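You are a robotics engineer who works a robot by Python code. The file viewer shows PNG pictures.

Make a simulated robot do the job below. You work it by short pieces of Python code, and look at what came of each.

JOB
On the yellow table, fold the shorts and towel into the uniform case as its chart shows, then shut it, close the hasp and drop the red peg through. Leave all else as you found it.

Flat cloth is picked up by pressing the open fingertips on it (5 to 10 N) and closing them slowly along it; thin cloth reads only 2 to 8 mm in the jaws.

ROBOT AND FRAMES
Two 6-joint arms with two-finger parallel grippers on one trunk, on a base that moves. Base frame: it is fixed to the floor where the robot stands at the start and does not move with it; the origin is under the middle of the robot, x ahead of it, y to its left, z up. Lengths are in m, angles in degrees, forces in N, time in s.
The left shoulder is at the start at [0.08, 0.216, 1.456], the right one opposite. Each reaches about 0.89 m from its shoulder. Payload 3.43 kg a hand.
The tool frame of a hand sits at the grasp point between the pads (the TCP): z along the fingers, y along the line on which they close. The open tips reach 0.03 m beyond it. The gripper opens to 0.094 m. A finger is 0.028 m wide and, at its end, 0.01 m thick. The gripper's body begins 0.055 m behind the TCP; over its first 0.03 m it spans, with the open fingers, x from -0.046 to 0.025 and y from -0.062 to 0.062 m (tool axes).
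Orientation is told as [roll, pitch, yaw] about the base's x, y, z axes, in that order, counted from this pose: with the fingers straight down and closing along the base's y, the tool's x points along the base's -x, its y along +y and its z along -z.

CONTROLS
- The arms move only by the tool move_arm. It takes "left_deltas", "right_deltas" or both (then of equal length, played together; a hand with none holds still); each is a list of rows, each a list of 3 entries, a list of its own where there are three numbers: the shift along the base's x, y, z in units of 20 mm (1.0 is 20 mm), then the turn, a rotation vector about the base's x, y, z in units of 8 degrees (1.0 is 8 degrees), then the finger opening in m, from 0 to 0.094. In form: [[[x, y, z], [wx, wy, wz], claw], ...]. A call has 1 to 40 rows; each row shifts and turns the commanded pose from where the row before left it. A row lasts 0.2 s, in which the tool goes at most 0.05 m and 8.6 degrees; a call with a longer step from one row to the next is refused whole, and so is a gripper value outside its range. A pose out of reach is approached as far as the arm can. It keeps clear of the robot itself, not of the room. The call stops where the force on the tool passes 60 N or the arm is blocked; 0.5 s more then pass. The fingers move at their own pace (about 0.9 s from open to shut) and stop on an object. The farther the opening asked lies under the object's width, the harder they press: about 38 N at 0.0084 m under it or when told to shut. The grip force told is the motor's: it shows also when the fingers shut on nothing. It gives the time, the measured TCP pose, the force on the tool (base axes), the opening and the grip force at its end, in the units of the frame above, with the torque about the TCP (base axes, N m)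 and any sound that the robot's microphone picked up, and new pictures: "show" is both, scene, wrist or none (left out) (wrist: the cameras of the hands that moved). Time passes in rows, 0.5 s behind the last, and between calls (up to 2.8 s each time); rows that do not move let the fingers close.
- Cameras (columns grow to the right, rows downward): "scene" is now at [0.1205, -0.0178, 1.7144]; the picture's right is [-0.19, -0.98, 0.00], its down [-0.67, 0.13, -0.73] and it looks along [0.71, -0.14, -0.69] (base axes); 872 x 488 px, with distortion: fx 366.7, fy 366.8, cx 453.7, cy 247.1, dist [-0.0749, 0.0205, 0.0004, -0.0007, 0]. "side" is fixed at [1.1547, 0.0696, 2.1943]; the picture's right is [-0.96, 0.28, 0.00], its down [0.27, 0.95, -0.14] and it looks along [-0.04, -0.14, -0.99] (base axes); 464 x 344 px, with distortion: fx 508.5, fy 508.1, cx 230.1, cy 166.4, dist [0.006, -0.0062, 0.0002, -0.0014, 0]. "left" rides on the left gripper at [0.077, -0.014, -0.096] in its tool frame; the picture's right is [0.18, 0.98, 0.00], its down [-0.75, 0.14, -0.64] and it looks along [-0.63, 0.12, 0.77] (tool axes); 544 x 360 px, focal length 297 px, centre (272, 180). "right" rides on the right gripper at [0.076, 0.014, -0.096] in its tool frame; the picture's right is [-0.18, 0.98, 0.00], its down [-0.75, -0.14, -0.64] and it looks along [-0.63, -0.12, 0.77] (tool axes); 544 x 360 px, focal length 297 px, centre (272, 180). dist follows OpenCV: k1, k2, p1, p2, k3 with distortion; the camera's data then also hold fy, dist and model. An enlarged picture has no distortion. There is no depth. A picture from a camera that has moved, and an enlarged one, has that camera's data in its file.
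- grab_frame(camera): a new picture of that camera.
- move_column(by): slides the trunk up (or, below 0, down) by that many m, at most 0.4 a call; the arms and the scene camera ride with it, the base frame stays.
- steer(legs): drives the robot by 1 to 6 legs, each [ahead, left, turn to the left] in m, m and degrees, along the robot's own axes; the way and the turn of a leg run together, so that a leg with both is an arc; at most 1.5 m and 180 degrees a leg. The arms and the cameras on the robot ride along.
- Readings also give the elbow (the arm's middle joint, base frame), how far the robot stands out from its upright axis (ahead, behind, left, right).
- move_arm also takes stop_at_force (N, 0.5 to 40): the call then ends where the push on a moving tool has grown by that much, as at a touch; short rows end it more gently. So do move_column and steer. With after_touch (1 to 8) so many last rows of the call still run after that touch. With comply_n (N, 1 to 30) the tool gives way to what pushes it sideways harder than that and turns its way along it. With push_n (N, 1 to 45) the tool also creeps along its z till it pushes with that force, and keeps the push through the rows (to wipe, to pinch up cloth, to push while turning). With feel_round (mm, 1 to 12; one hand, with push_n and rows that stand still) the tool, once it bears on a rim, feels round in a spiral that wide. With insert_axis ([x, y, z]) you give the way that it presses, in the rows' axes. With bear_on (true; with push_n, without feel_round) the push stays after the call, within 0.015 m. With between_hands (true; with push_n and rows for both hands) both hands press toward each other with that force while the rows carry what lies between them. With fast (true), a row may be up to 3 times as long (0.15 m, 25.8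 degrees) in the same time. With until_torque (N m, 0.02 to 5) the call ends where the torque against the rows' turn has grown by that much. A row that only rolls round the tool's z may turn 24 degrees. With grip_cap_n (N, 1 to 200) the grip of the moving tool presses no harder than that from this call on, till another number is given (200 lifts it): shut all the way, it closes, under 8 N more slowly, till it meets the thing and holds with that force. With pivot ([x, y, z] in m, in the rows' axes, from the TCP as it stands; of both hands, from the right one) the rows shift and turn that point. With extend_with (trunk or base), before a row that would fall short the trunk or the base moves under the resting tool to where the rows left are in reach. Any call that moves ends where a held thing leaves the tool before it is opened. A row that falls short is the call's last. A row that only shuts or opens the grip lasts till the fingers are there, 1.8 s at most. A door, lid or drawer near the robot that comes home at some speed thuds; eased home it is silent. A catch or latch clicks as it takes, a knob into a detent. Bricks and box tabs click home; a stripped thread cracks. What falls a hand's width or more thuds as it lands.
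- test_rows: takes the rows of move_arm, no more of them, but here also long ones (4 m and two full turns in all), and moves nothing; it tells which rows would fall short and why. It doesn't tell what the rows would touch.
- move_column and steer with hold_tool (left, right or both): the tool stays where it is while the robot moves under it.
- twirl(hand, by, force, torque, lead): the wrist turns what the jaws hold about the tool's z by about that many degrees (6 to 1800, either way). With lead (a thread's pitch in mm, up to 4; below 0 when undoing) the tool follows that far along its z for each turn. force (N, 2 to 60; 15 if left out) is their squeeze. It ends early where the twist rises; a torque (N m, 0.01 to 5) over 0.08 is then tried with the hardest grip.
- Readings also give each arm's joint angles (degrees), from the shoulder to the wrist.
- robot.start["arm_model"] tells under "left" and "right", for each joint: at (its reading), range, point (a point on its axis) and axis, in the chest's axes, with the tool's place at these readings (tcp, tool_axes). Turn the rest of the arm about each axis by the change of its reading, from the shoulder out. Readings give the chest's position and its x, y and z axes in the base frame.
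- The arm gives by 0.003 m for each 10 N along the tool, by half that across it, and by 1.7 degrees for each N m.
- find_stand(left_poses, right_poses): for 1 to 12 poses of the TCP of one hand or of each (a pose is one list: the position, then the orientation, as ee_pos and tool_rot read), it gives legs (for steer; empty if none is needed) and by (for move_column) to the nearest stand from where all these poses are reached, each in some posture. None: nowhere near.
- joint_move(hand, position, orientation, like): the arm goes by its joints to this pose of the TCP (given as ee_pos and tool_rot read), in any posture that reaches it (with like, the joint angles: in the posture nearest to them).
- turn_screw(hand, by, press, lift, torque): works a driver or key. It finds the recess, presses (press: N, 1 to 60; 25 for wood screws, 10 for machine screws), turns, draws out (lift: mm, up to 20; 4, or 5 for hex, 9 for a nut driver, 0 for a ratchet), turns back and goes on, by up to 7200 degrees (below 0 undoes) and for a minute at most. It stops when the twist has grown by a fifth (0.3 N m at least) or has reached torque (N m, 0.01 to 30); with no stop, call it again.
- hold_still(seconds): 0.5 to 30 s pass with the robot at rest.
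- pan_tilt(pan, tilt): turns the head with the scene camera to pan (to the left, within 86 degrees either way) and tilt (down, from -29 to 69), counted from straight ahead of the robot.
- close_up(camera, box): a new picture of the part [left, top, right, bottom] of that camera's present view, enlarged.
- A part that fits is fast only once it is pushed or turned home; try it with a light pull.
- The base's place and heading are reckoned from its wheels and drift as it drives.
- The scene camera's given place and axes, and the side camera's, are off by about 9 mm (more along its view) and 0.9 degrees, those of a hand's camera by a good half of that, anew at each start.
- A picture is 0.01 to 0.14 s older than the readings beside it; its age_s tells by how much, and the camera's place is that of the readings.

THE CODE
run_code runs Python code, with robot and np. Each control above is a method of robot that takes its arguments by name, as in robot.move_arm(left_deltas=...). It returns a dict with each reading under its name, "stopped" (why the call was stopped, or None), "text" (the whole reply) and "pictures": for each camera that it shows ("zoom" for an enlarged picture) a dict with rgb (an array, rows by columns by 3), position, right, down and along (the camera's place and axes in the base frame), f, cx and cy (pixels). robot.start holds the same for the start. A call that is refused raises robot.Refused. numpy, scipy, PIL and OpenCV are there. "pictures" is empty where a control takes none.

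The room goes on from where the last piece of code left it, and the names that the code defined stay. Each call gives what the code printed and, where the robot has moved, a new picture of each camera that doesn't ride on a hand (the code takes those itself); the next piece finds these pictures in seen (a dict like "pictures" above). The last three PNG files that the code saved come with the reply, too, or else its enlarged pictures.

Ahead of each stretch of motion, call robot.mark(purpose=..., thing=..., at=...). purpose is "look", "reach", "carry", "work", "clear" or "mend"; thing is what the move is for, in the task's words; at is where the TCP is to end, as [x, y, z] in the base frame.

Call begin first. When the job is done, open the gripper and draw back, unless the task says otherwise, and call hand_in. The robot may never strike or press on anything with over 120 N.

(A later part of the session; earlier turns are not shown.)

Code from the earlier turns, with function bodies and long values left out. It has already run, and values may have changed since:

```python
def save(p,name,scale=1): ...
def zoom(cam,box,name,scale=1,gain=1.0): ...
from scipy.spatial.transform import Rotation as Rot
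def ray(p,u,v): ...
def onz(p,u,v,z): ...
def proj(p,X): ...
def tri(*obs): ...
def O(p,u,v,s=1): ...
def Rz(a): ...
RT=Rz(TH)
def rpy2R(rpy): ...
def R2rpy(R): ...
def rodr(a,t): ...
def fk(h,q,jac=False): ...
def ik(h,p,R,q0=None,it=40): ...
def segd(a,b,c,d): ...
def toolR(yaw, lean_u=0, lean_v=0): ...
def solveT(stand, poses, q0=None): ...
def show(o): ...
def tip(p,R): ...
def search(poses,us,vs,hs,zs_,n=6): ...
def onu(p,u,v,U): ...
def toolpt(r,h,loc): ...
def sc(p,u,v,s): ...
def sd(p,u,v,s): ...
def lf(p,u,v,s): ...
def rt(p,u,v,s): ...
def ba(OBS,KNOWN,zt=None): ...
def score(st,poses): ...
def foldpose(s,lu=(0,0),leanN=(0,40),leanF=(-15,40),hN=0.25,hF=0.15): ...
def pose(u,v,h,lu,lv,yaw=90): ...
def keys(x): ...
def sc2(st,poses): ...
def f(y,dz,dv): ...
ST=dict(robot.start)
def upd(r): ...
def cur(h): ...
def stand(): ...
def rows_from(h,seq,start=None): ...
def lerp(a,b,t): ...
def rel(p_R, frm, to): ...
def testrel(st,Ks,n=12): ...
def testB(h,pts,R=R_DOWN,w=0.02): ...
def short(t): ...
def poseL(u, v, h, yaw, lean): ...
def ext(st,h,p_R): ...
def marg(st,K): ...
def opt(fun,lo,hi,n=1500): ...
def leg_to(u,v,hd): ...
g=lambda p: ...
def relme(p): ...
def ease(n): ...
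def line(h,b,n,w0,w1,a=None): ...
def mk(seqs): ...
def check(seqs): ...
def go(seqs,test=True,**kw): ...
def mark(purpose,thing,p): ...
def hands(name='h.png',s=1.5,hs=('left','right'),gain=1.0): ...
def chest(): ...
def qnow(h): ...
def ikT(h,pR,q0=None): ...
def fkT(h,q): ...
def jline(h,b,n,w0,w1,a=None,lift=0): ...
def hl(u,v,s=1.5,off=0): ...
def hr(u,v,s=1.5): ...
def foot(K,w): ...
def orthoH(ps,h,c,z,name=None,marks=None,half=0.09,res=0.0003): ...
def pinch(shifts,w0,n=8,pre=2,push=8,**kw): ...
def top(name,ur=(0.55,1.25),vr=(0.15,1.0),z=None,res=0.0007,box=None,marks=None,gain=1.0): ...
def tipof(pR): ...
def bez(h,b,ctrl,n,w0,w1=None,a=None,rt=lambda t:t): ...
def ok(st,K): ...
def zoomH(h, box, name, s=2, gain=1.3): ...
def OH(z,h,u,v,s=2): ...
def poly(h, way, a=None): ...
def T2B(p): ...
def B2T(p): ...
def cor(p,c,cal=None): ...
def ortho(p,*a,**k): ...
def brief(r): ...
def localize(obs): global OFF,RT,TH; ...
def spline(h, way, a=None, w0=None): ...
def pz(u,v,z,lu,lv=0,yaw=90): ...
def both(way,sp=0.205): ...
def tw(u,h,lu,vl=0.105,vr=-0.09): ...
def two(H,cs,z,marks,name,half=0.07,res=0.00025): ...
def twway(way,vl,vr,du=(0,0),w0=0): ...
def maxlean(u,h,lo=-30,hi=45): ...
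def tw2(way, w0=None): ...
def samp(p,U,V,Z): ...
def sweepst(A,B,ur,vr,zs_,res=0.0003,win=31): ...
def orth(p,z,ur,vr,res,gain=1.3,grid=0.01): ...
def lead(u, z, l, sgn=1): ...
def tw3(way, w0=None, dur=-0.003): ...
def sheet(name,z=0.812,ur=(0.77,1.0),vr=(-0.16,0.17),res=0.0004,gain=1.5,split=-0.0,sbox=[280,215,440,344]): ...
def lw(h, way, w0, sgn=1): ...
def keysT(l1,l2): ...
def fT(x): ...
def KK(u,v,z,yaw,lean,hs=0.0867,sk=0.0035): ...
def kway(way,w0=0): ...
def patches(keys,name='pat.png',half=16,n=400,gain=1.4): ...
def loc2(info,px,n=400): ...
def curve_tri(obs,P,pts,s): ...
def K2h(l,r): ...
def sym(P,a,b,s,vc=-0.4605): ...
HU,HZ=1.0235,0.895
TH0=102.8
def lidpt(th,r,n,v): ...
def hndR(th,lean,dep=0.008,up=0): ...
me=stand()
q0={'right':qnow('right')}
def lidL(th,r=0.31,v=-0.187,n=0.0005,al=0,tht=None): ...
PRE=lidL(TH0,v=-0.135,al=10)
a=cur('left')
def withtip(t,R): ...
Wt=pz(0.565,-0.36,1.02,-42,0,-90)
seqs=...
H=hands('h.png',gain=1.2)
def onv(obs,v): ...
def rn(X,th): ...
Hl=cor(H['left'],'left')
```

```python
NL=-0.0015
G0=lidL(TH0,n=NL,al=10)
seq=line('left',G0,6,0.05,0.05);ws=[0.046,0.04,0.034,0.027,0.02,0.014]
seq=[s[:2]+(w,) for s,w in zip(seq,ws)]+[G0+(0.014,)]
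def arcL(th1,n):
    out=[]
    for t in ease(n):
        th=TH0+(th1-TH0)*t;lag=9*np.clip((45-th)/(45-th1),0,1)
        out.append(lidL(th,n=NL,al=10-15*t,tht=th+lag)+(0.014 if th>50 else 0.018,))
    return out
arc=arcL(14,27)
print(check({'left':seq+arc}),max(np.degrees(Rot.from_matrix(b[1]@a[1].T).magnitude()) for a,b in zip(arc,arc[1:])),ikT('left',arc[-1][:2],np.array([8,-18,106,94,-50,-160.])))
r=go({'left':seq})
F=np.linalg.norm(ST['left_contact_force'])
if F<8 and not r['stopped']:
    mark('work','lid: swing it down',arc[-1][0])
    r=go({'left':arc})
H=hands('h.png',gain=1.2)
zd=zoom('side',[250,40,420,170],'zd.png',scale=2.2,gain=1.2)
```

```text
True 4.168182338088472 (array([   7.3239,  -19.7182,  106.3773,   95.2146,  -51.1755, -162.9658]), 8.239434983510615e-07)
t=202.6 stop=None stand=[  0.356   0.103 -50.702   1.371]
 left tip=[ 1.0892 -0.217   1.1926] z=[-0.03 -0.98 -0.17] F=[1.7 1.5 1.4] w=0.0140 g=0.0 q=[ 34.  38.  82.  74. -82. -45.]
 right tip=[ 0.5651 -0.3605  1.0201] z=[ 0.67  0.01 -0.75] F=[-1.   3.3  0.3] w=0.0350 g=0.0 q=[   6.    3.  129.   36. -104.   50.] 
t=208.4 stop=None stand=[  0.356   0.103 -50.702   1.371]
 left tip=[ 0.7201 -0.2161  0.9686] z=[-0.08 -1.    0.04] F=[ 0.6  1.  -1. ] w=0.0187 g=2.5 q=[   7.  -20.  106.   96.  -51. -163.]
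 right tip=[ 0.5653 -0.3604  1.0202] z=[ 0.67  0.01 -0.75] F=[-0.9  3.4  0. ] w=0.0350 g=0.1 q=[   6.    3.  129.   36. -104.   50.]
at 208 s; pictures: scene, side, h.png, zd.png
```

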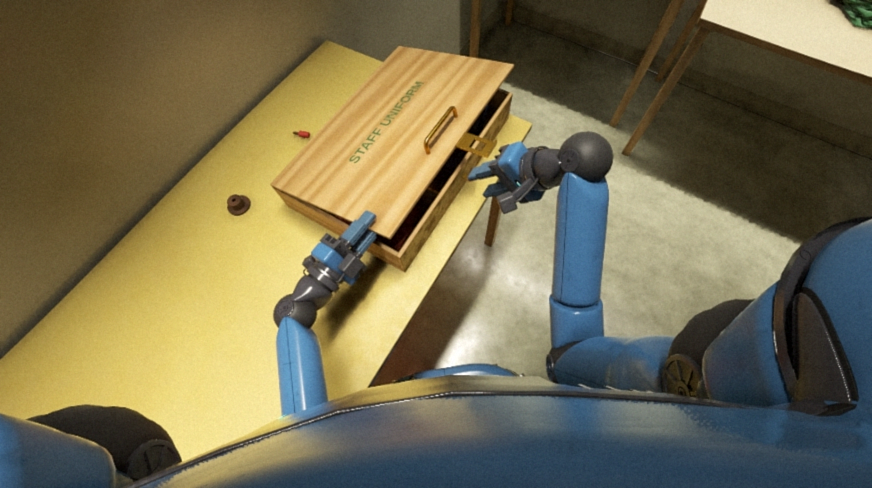

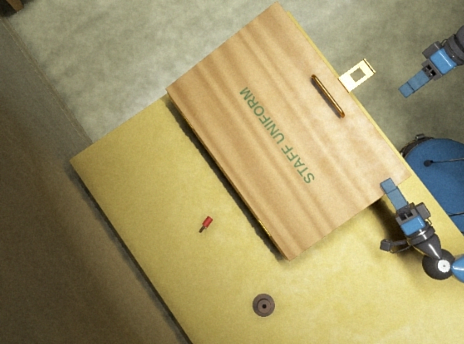

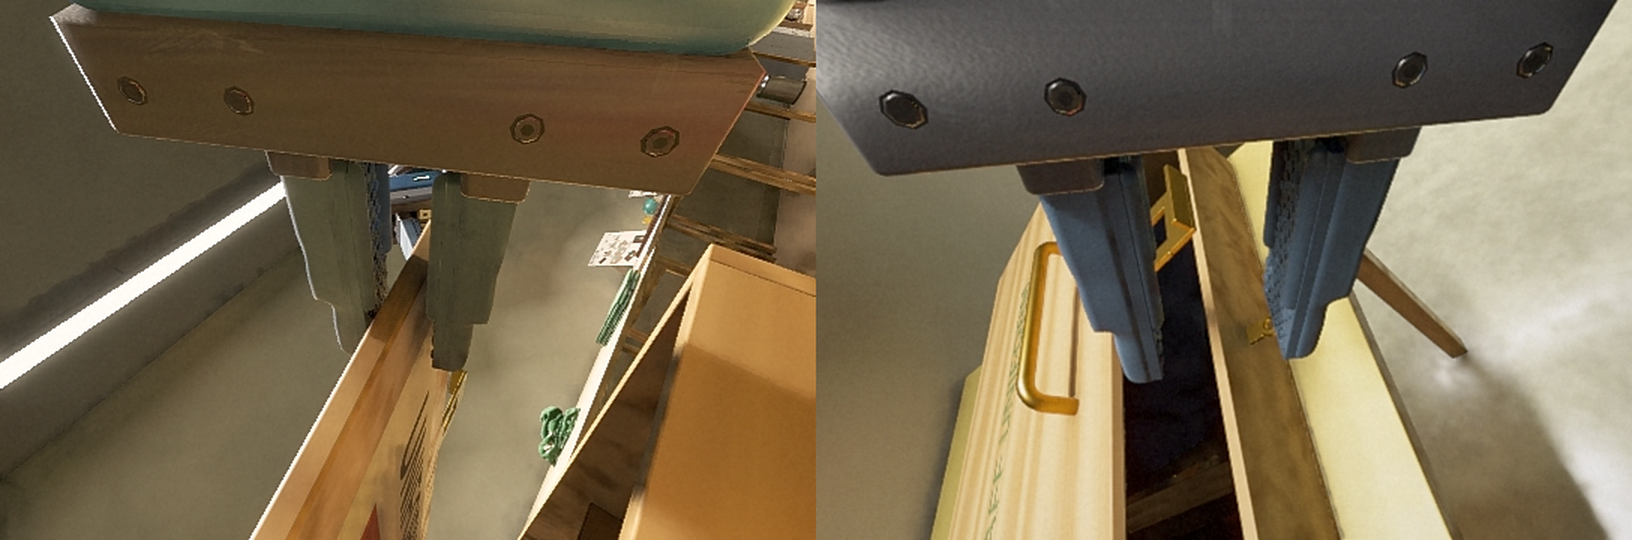

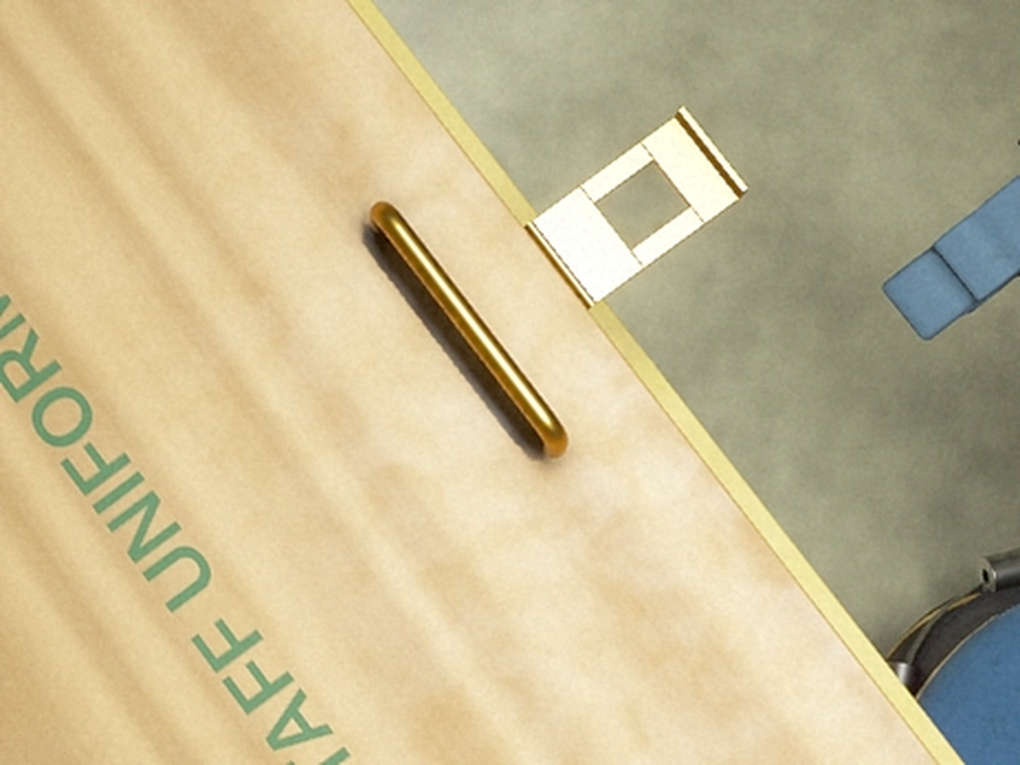

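```python
Sd=cor(zd,'side')
zs=zoom('scene',[410,95,510,175],'zs.png',scale=1.5,gain=1.1)
zr=zoomH('right',[110,95,280,290],'zr.png',s=2,gain=1.0)
```

```text
at 208 s; pictures: zs.png, zr.png
```

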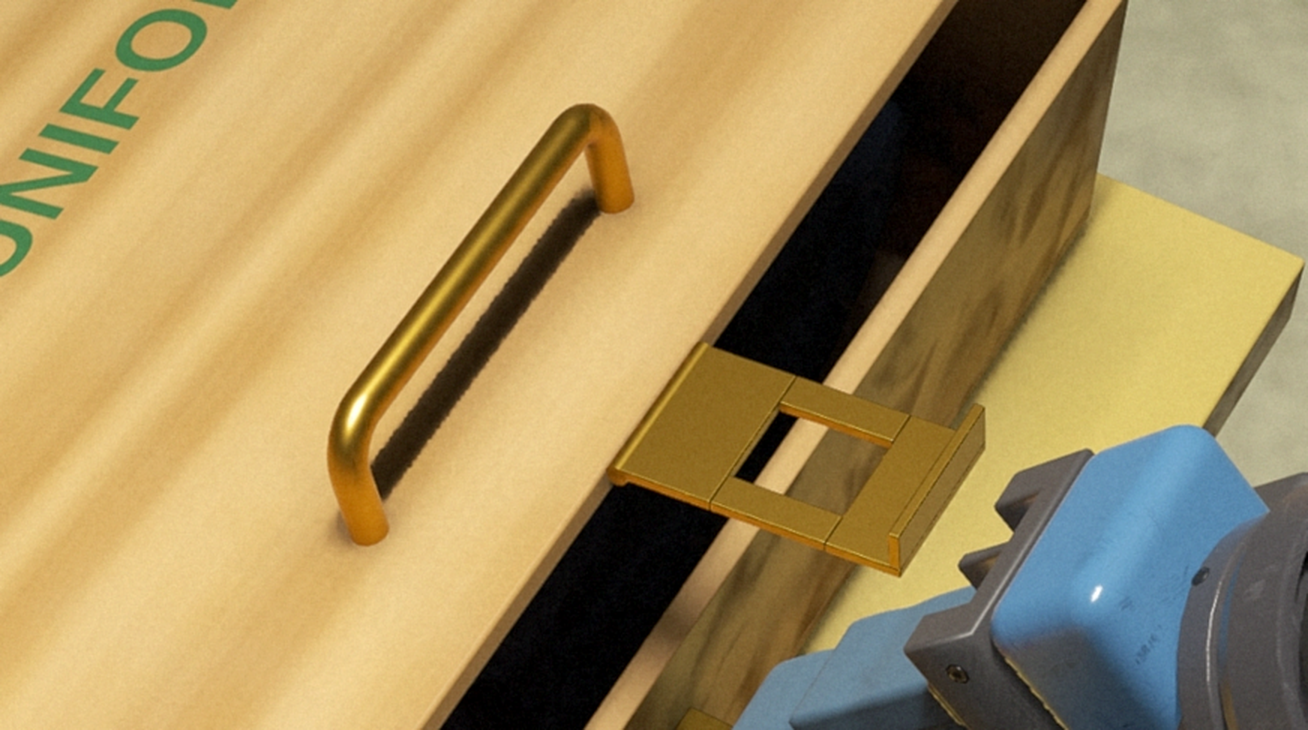

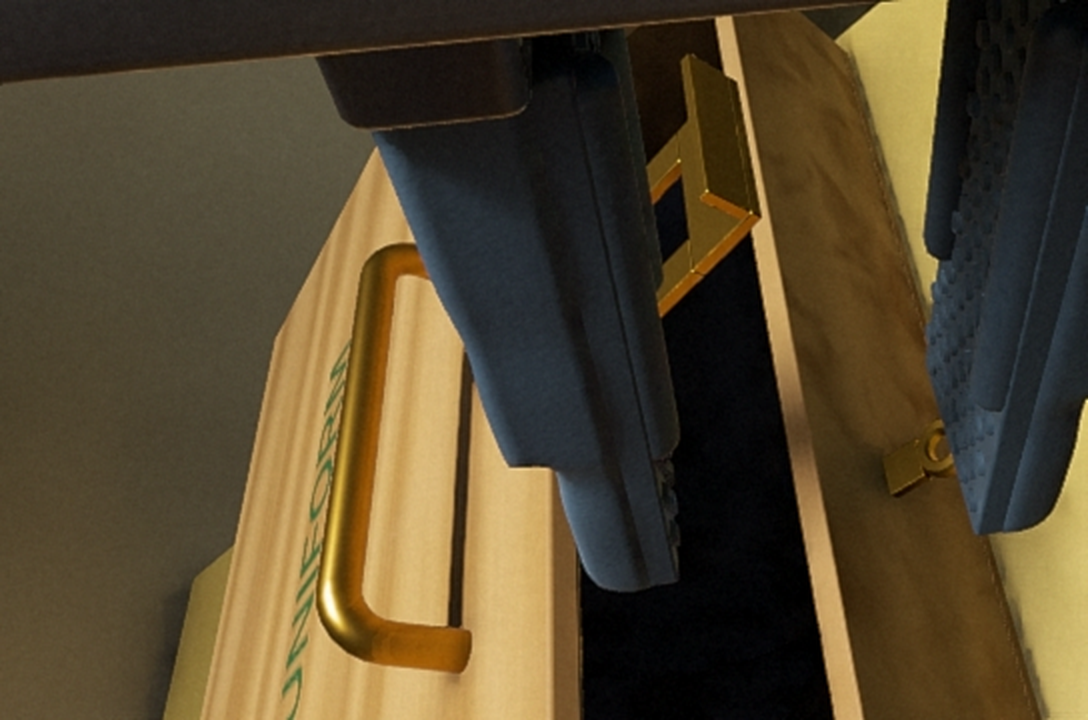

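```python
Ss=cor(zs,'scene')
def T3(*o): X,e=tri(*o);return np.round(B2T(X),4),e
print('lip top L',T3(O(Ss,896,536,1.5),O(Sd,745,190,2.2),OH(zr,'right',703,195)))
print('lip top R',T3(O(Ss,980,406,1.5),O(Sd,683,108,2.2),OH(zr,'right',686,58)))
print('lip bottom L',T3(O(Ss,901,575,1.5),OH(zr,'right',759,217)))
print('hasp hinge L',T3(O(Ss,618,477,1.5),O(Sd,592,303,2.2)))
print('hasp hinge R',T3(O(Ss,704,348,1.5),O(Sd,529,225,2.2)))
print('post L foot',T3(O(Ss,368,532,1.5),OH(zr,'right',466,650)))
# bar: a point of the right camera's centre line against the side camera's centre line
for px in [(344,560),(356,440),(372,310)]:
    print('bar',curve_tri(OH(zr,'right',*px),Sd,[(383,214),(553,437)],2.2),curve_tri(OH(zr,'right',*px),Ss,[(352,412),(578,122)],1.5))
print('model',lidpt(13.6,0.325,0.032,-0.4605))
```

```text
lip top L (array([ 0.592 , -0.4373,  1.0063]), [0.0027, 0.0013, 0.0023])
lip top R (array([ 0.5915, -0.4799,  1.0065]), [0.002, 0.001, 0.0018])
lip bottom L (array([ 0.5844, -0.4286,  1.003 ]), [0.0002, 0.0002])
hasp hinge L (array([ 0.6638, -0.4386,  0.9785]), [0.0005, 0.0005])
hasp hinge R (array([ 0.6647, -0.4813,  0.9803]), [0.0003, 0.0003])
post L foot (array([ 0.7063, -0.3947,  0.9819]), [0.0022, 0.0022])
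bar (array([ 0.7211, -0.4207,  1.0067]), 0.0001) (array([ 0.7135, -0.4159,  1.0105]), 0.0001)
bar (array([ 0.7209, -0.4543,  1.007 ]), 0.0001) (array([ 0.7128, -0.4482,  1.0112]), 0.0)
bar (array([ 0.7206, -0.498 ,  1.0066]), 0.0001) (array([ 0.7125, -0.4903,  1.0108]), 0.0)
model [ 0.7151 -0.4605  1.0025]
at 208 s; pictures: none, as the robot has not moved
```

```python
BAR=np.array([0.7185,-0.4605,1.005])
def atbar(B,lean,dep): R=toolR(-90,lean,0);return (np.array(B)+(dep-0.03)*R[:,2],R)
P1=atbar(BAR,-18,-0.018)
mark('reach','handle of the lid',atbar(BAR,-13,0.01)[0])
seqs={'right':spline('right',[(pz(0.635,-0.41,1.052,-33,0,-90),5,0.032),(pz(0.692,-0.452,1.046,-24,0,-90),4,0.03),(P1,4,0.03)],w0=0.035)}
for s in seqs['right'][::2]: print(np.round(tipof(s[:2]),3),np.round(ikT('right',s[:2])[0]))
r=go(seqs)
H=hands('h.png',s=2.5,hs=('right',),gain=1.1)
zd=zoom('side',[270,30,410,135],'zd.png',scale=2.2,gain=1.0)
```

```text
[ 0.579 -0.37   1.03 ] [   5.    7.  128.   34. -106.   52.]
[ 0.607 -0.39   1.046] [   1.   14.  122.   30. -109.   55.]
[ 0.635 -0.41   1.052] [  -2.   21.  115.   26. -111.   56.]
[ 0.667 -0.434  1.05 ] [  -4.   28.  105.   22. -111.   55.]
[ 0.692 -0.452  1.046] [  -6.   34.   95.   18. -110.   54.]
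[ 0.706 -0.458  1.037] [  -8.   37.   89.   15. -109.   54.]
[ 0.713 -0.46   1.022] [  -9.   38.   84.   13. -108.   53.]
t=211.4 stop=None stand=[  0.356   0.103 -50.702   1.371]
 left tip=[ 0.7199 -0.2159  0.9691] z=[-0.08 -1.    0.04] F=[-0.4  1.7 -0.8] w=0.0187 g=2.0 q=[   7.  -20.  106.   96.  -51. -163.]
 right tip=[ 0.7132 -0.4605  1.0221] z=[ 0.31  0.   -0.95] F=[1.  2.2 1.1] w=0.0292 g=0.1 q=[  -9.   38.   84.   13. -108.   53.]
at 211 s; pictures: scene, side, h.png, zd.png
```

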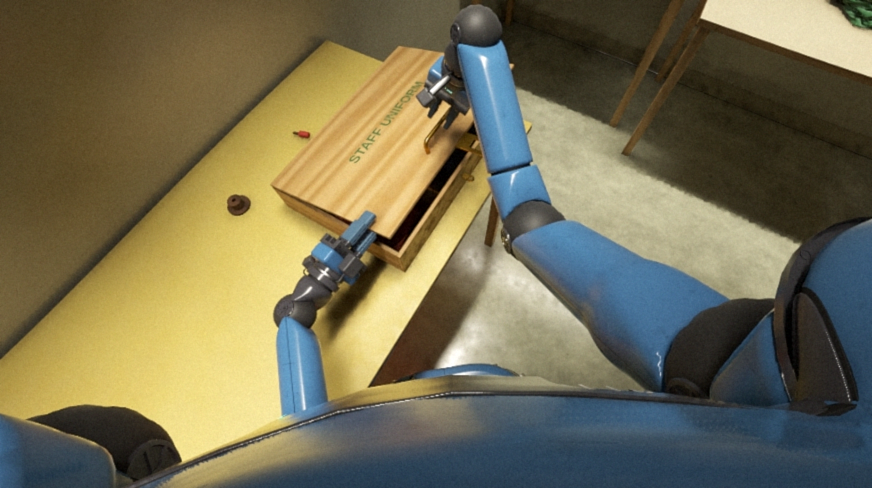

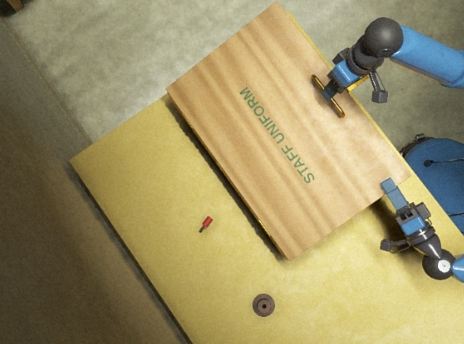

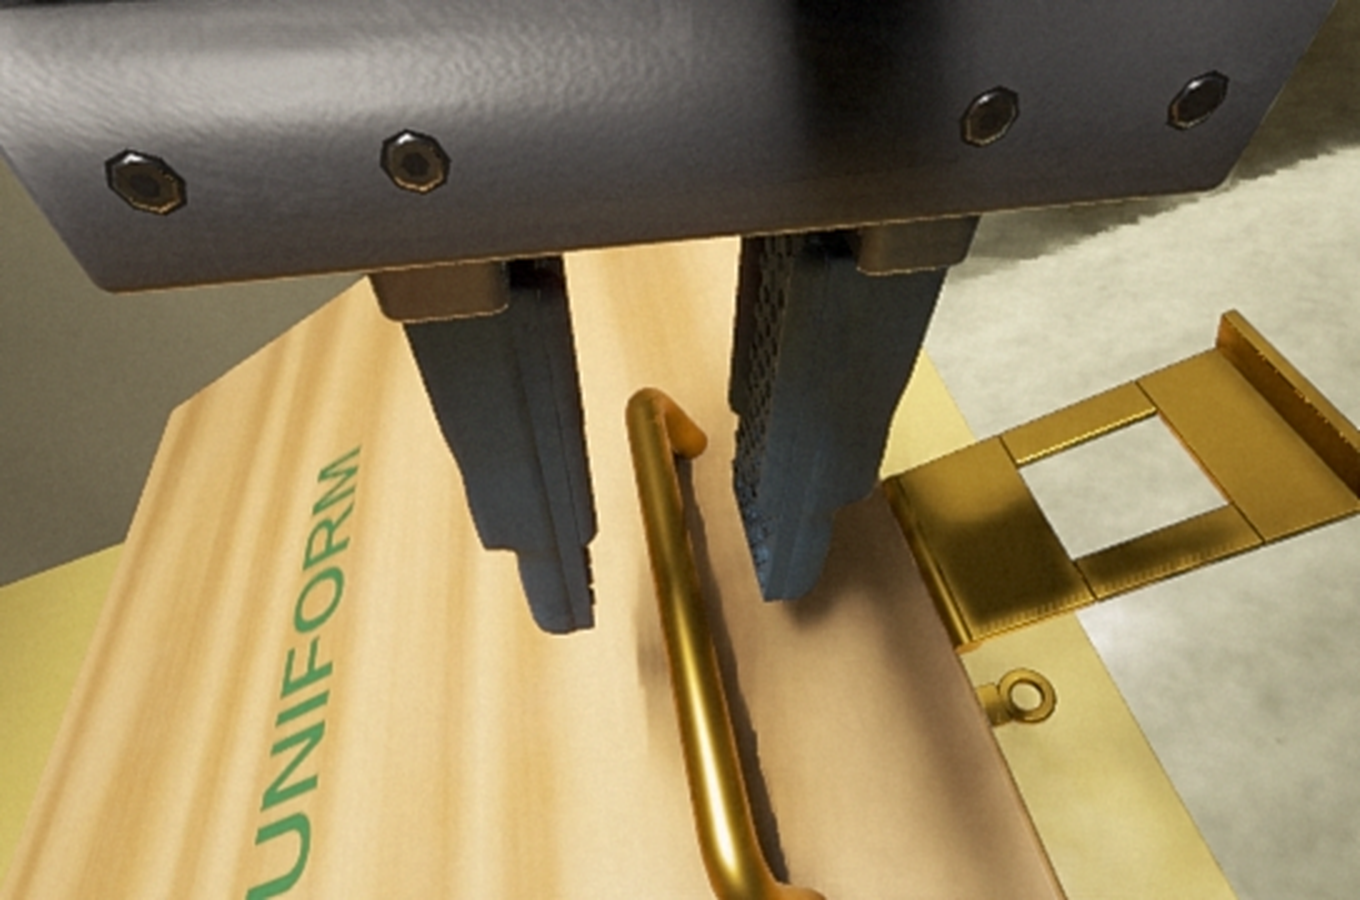

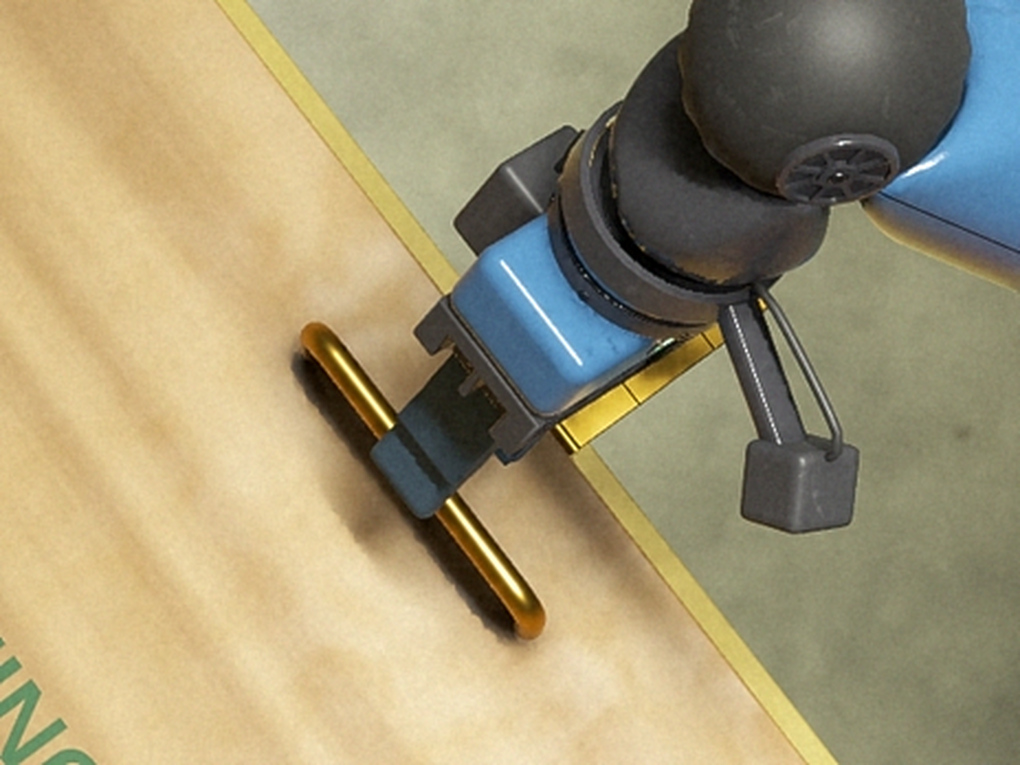

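```python
Hr=cor(H['right'],'right')
def HP(P,x,y,s): return (P,543-((x+0.5)/s-0.5),359-((y+0.5)/s-0.5))
for px in [(650,440),(674,575),(712,790)]:
    print(curve_tri(HP(Hr,*px,2.5),cor(zd,'side'),[(315,336),(531,622)],2.2),np.round(B2T(onz(*HP(Hr,*px,2.5),1.004)),4))
p,R=cur('right');w=ST['right_gripper_width']
for s in (1,-1):
    uv=proj(Hr,T2B(p+R@np.array([0.014,s*w/2,0.03])))[0];print('pad corner',np.round([(543-uv[0]+0.5)*2.5-0.5,(359-uv[1]+0.5)*2.5-0.5]))
```

```text
(array([ 0.7204, -0.5019,  1.0059]), 0.0) [ 0.7208 -0.5034  1.004 ]
(array([ 0.7212, -0.4626,  1.0072]), 0.0) [ 0.7219 -0.4644  1.004 ]
(array([ 0.7221, -0.4183,  1.0087]), 0.0) [ 0.7232 -0.4195  1.004 ]
pad corner [627. 615.]
pad corner [782. 589.]
at 211 s; pictures: none, as the robot has not moved
```

```python
BAR=np.array([0.7188,-0.4605,1.005])
G=atbar(BAR,-13,0.010)
seq=line('right',G,5,0.029,0.026)+[G+(0.0,)]
r=go({'right':seq},grip_cap_n=25)
H=hands('h.png',gain=1.1)
```

```text
t=213.7 stop=None stand=[  0.356   0.103 -50.702   1.371]
 left tip=[ 0.7194 -0.2161  0.9697] z=[-0.08 -1.    0.04] F=[-0.4  1.5  0.4] w=0.0185 g=1.3 q=[   7.  -20.  106.   96.  -51. -163.]
 right tip=[ 0.7185 -0.4598  0.9952] z=[ 0.22 -0.   -0.98] F=[-4.   2.3  1.2] w=0.0098 g=23.2 q=[ -11.   40.   77.    8. -106.   53.]
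at 214 s; pictures: scene, side, h.png
```

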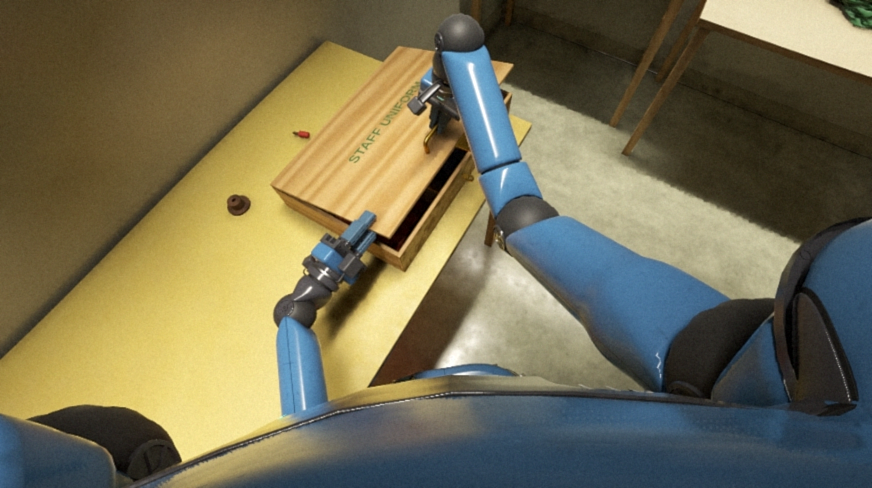

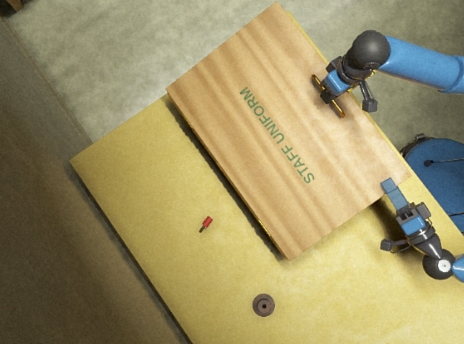

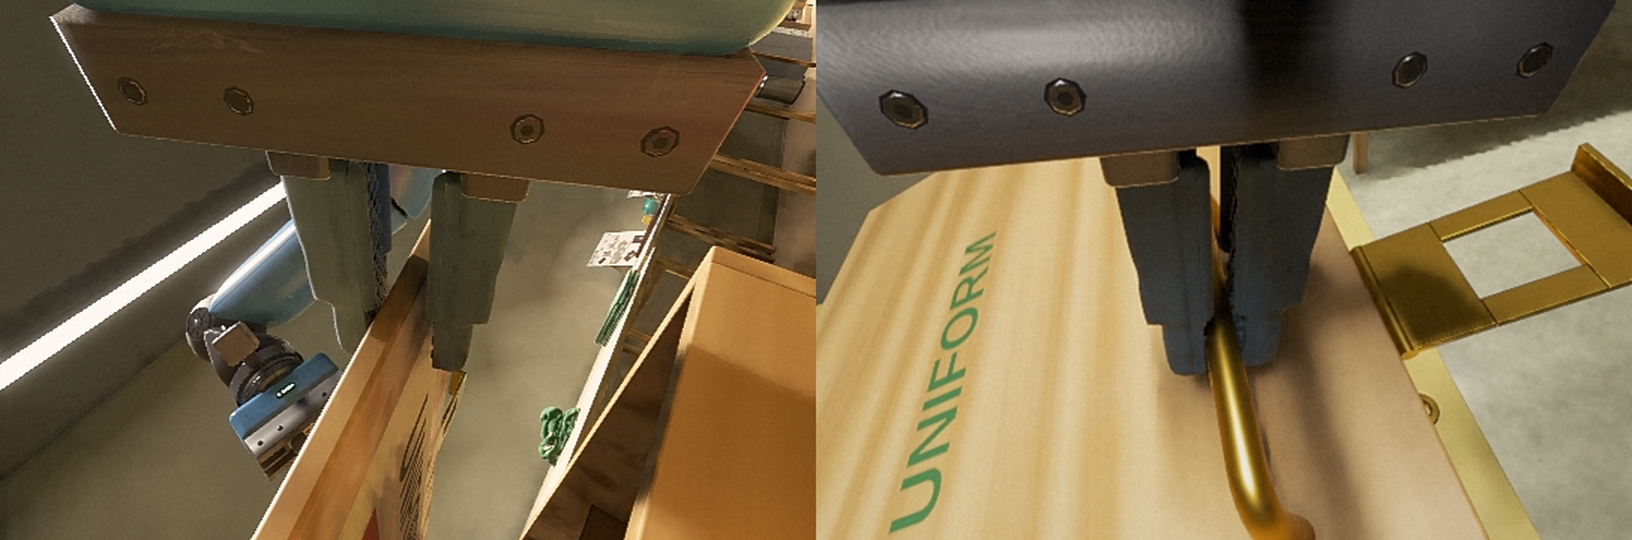

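```python
a=cur('left');out1=(a[0]-0.05*a[1][:,2],a[1])
Rrest=lidL(45,al=0)[1];rest=withtip([0.78,-0.08,1.04],Rrest)
L=[a+(0.03,),a+(0.036,)]+spline('left',[(out1,4,0.04),(rest,11,0.04)],w0=0.036)
def rotl(P,dth,dtool):
    p,R=P;B=p+0.02*R[:,2];Hh=np.array([HU,B[1],HZ]);Y=np.array([0,1.,0])
    B2=Hh+rodr(Y,np.radians(-dth))@(B-Hh);R2=rodr(Y,np.radians(-dtool))@R
    return (B2-0.02*R2[:,2],R2)
c=cur('right');du=np.array([-0.002,0,0])
Rr=[(c[0]+du*min(1,(i+1)/3),c[1],0.0) for i in range(7)]
for t in ease(10):
    P_=rotl(c,11.9*t,9*t);Rr.append((P_[0]+du,P_[1],0.0))
print(len(L),len(Rr),np.round(tipof(Rr[-1][:2]),4),np.round(ikT('left',rest)[0]))
for s in L[:8]: print(np.round(tipof(s[:2]),3))
mark('work','lid: ease it home by the handle',rotl(c,13.2,10)[0])
r=go({'left':L,'right':Rr})
zs=zoom('scene',[380,110,540,280],'zs.png',scale=1.5,gain=1.2)
```

```text
17 17 [ 0.7019 -0.4598  0.93  ] [  46.  -24.  123.   89.  -85. -125.]
[ 0.719 -0.216  0.97 ]
[ 0.719 -0.216  0.97 ]
[ 0.72  -0.202  0.969]
[ 0.721 -0.189  0.968]
[ 0.722 -0.177  0.968]
[ 0.723 -0.166  0.968]
[ 0.725 -0.156  0.969]
[ 0.728 -0.147  0.971]
left hand would fall short: row 8, 9, 10, 11, 12, 13, 14, 15, 16, 17 (row 8: the arm would meet the robot's body; short by 0.01 m and 1.0 degrees; the last pose is in reach with the trunk moved by -0.5 m; with extend_with the robot looks for a place from which the rows are in reach)
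Traceback (most recent call last):
  File "code132", line 15, in <module>
    r=go({'left':L,'right':Rr})
  File "code25", line 12, in go
    if test and not check(seqs): raise RuntimeError('not in reach')
                                 ^^^^^^^^^^^^^^^^^^^^^^^^^^^^^^^^^^
RuntimeError: not in reach
at 214 s; pictures: scene, side
```

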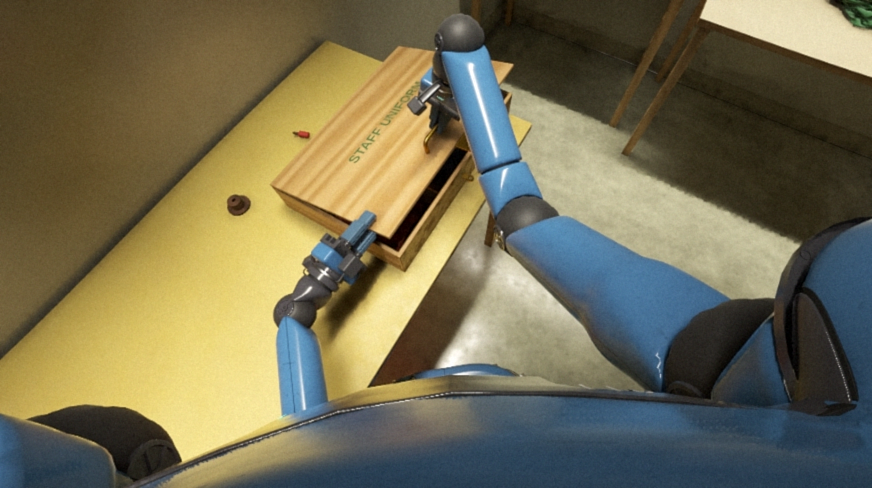

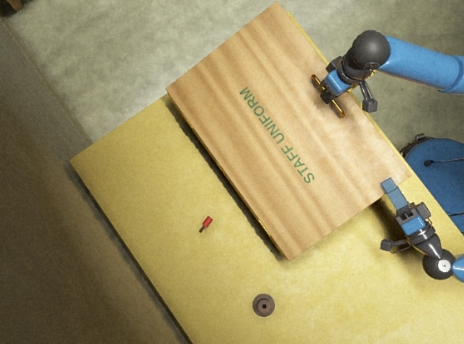

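```python
out1=(a[0]+np.array([0.004,0.045,0.001]),a[1])
for tp,th,al in [([0.84,-0.11,1.04],45,5),([0.86,-0.12,1.04],50,10),([0.88,-0.12,1.05],55,15)]:
    rest=withtip(tp,lidL(th,al=al)[1])
    L=[a+(0.03,),a+(0.036,)]+spline('left',[(out1,4,0.04),(rest,11,0.04)],w0=0.036)
    okk=check({'left':L,'right':Rr});print(tp,okk,np.round(ikT('left',rest)[0]))
    if okk: break
for s in L[:9]: print(np.round(tipof(s[:2]),3))
```

```text
left hand would fall short: row 9, 10, 11, 12, 13, 14, 15, 16, 17 (row 9: the arm would meet the robot's body; short by 0.01 m and 1.0 degrees; the last pose is in reach with the trunk moved by -0.05 m; with extend_with the robot looks for a place from which the rows are in reach)
[0.84, -0.11, 1.04] False [  40.  -15.  120.   83.  -77. -119.]
left hand would fall short: row 9, 10, 11, 12, 13, 14, 15, 16, 17 (row 9: the arm would meet the robot's body; short by 0.01 m and 1.0 degrees; another posture of the arm reaches the last pose; with extend_with the robot looks for a place from which the rows are in reach)
[0.86, -0.12, 1.04] False [  37.  -13.  121.   76.  -74. -109.]
left hand would fall short: row 9, 10, 11, 12, 13, 14, 15, 16, 17 (row 9: the arm would meet the robot's body; short by 0.011 m and 2.0 degrees; another posture of the arm reaches the last pose; with extend_with the robot looks for a place from which the rows are in reach)
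[0.88, -0.12, 1.05] False [ 37. -10. 123.  69. -75. -97.]
[ 0.719 -0.216  0.97 ]
[ 0.719 -0.216  0.97 ]
[ 0.72  -0.203  0.97 ]
[ 0.721 -0.191  0.97 ]
[ 0.722 -0.18   0.97 ]
[ 0.723 -0.171  0.971]
[ 0.726 -0.164  0.972]
[ 0.732 -0.157  0.975]
[ 0.74  -0.151  0.979]
at 214 s; pictures: scene, side
```

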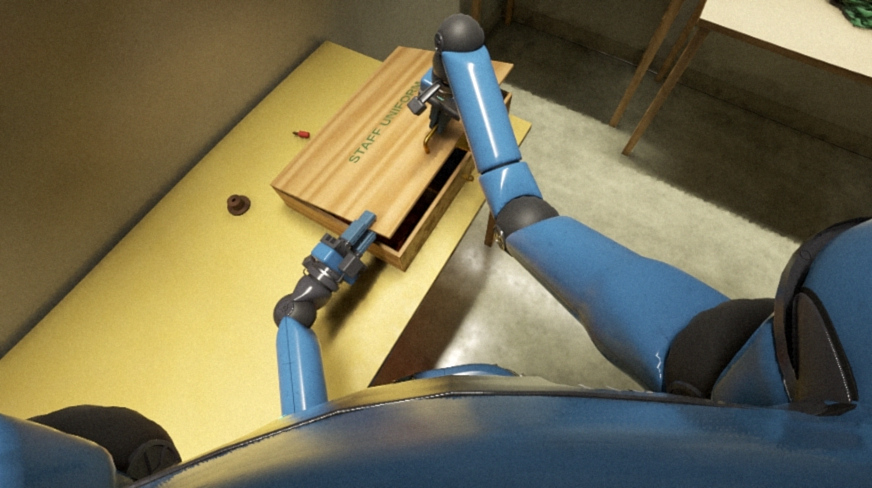

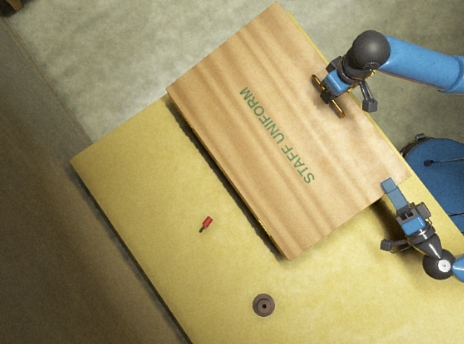

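```python
t0_=tipof(a)
R1=rodr(np.array([0,0,1.]),np.radians(-12))@a[1]
out1=withtip(t0_+[0.006,0.045,0.001],R1)
for qf in ([20,0,112,55,-70,-95],[15,3,112,45,-72,-80]):
    rest=fkT('left',np.array(qf,float));print(np.round(tipof(rest),3),np.round(rest[1][:,2],2))
    mid=withtip([0.77,-0.145,0.985],lerp(out1,rest,0.3)[1])
    L=[a+(0.03,),a+(0.036,)]+spline('left',[(out1,4,0.04),(mid,4,0.04),(rest,7,0.04)],w0=0.036)
    okk=check({'left':L,'right':Rr});print(okk)
    q=qnow('left')
    for s in L[2::2]: q=ikT('left',s[:2],q)[0];print(np.round(tipof(s[:2]),3),np.round(q))
    if okk: break
```

```text
[ 0.881 -0.221  1.006] [ 0.05 -0.93 -0.37]
True
[ 0.72  -0.203  0.97 ] [  13.  -19.  105.   94.  -61. -162.]
[ 0.723 -0.18   0.97 ] [  20.  -17.  104.   93.  -74. -160.]
[ 0.731 -0.162  0.973] [  24.  -17.  105.   92.  -79. -158.]
[ 0.756 -0.148  0.981] [  29.  -17.  109.   88.  -80. -148.]
[ 0.783 -0.147  0.988] [  31.  -16.  113.   82.  -78. -138.]
[ 0.812 -0.159  0.995] [  29.  -13.  114.   76.  -75. -126.]
[ 0.845 -0.184  1.   ] [  25.   -8.  115.   66.  -72. -111.]
[ 0.881 -0.221  1.006] [ 20.  -0. 112.  55. -70. -95.]
at 214 s; pictures: scene, side
```

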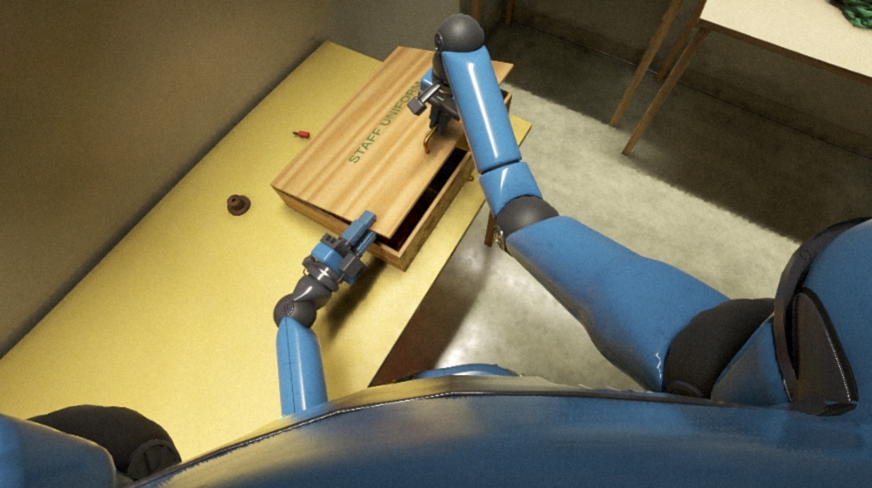

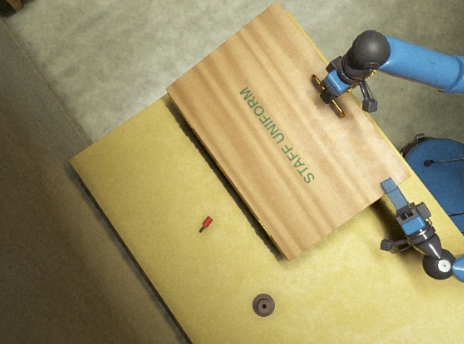

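```python
rest=withtip([0.875,-0.125,1.045],rest[1])
mid=withtip([0.775,-0.148,0.988],lerp(out1,rest,0.3)[1])
L=[a+(0.03,),a+(0.036,)]+spline('left',[(out1,4,0.04),(mid,4,0.04),(rest,7,0.04)],w0=0.036)
r=go({'left':L,'right':Rr})
zs=zoom('scene',[380,110,540,280],'zs.png',scale=1.5,gain=1.2)
```

```text
t=218.2 stop=None stand=[  0.356   0.103 -50.702   1.371]
 left tip=[ 0.8762 -0.1244  1.0452] z=[ 0.05 -0.93 -0.37] F=[-0.1  1.4  1. ] w=0.0395 g=0.1 q=[ 36.  -4. 124.  62. -86. -95.]
 right tip=[ 0.7042 -0.4599  0.9286] z=[ 0.37 -0.   -0.93] F=[1.6 4.2 0.2] w=0.0098 g=23.4 q=[ -7.  30.  80.  15. -94.  49.]
at 218 s; pictures: scene, side, zs.png
```

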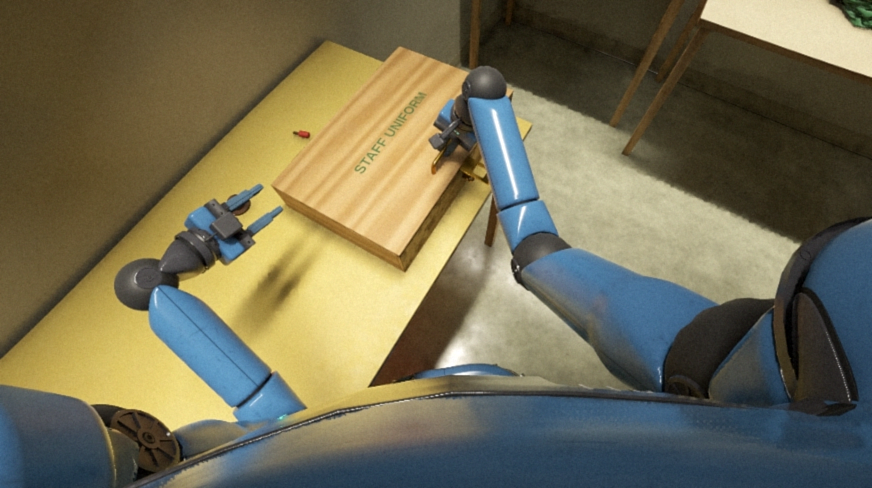

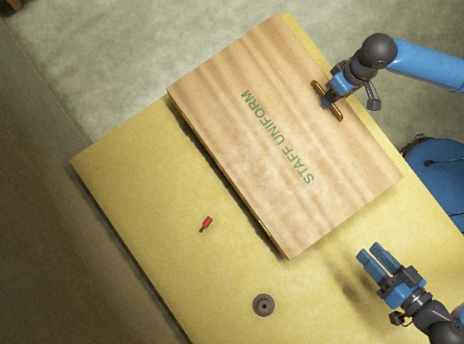

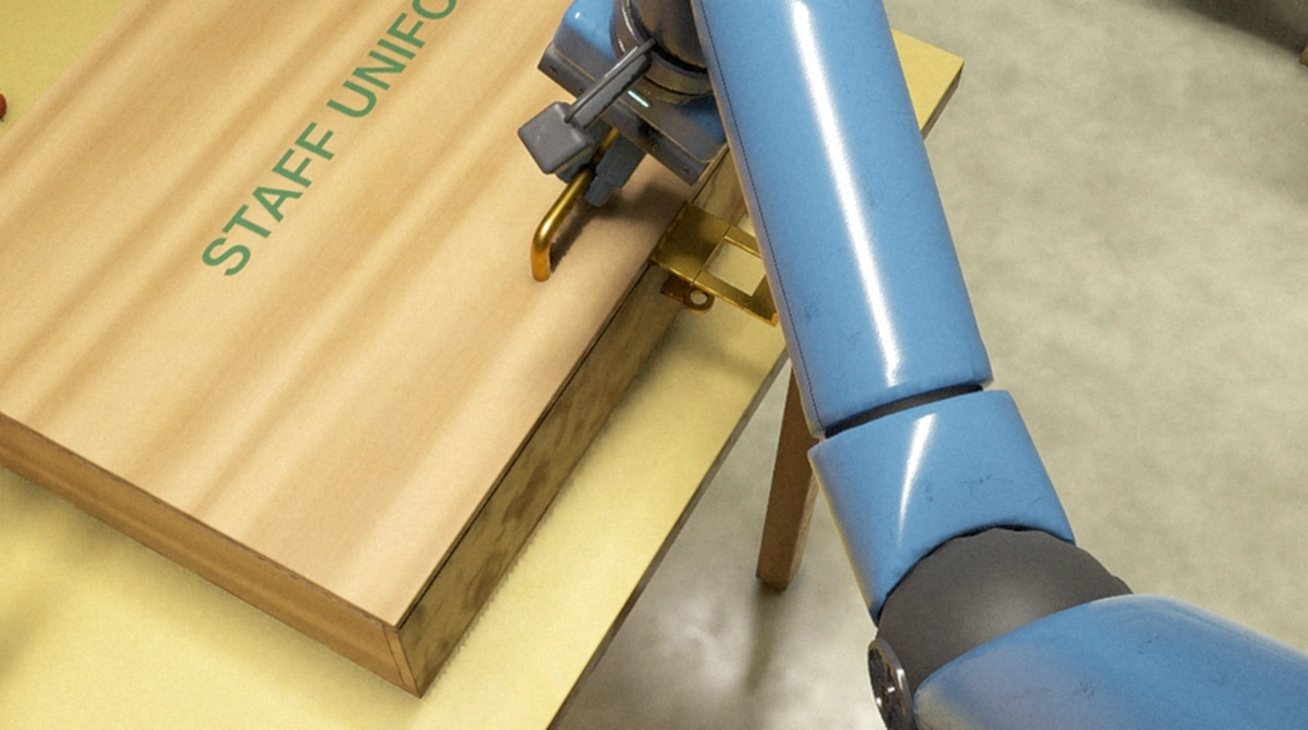

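```python
c=cur('right')
seq=[(c[0]+np.array([-0.0001,0,-0.0015])*(i+1),c[1],0.0) for i in range(8)]
r=go({'right':seq},stop_at_force=5)
zs=zoom('scene',[360,200,460,280],'zs.png',scale=1.3,gain=1.3)
H=hands('h.png',s=2.5,hs=('right',),gain=1.1)
```

```text
t=219.9 stop=stopped in row 6 (right hand): the force on the tool changed by as much as was asked; the commanded pose now lies on the row's line, as far along as the tool got stand=[  0.356   0.103 -50.702   1.371]
 left tip=[ 0.8755 -0.1244  1.0452] z=[ 0.05 -0.93 -0.37] F=[0.6 1.  1.4] w=0.0395 g=0.1 q=[ 36.  -4. 124.  62. -86. -95.]
 right tip=[ 0.7039 -0.46    0.9263] z=[ 0.37 -0.01 -0.93] F=[1.9 2.9 1. ] w=0.0098 g=23.2 q=[ -7.  30.  80.  15. -93.  49.] {'stopped in row 6 (right hand)': "the force on the tool changed by as much as was asked; the commanded pose now lies on the row's line, as far along as the tool got"}
at 220 s; pictures: scene, side, zs.png, h.png
```

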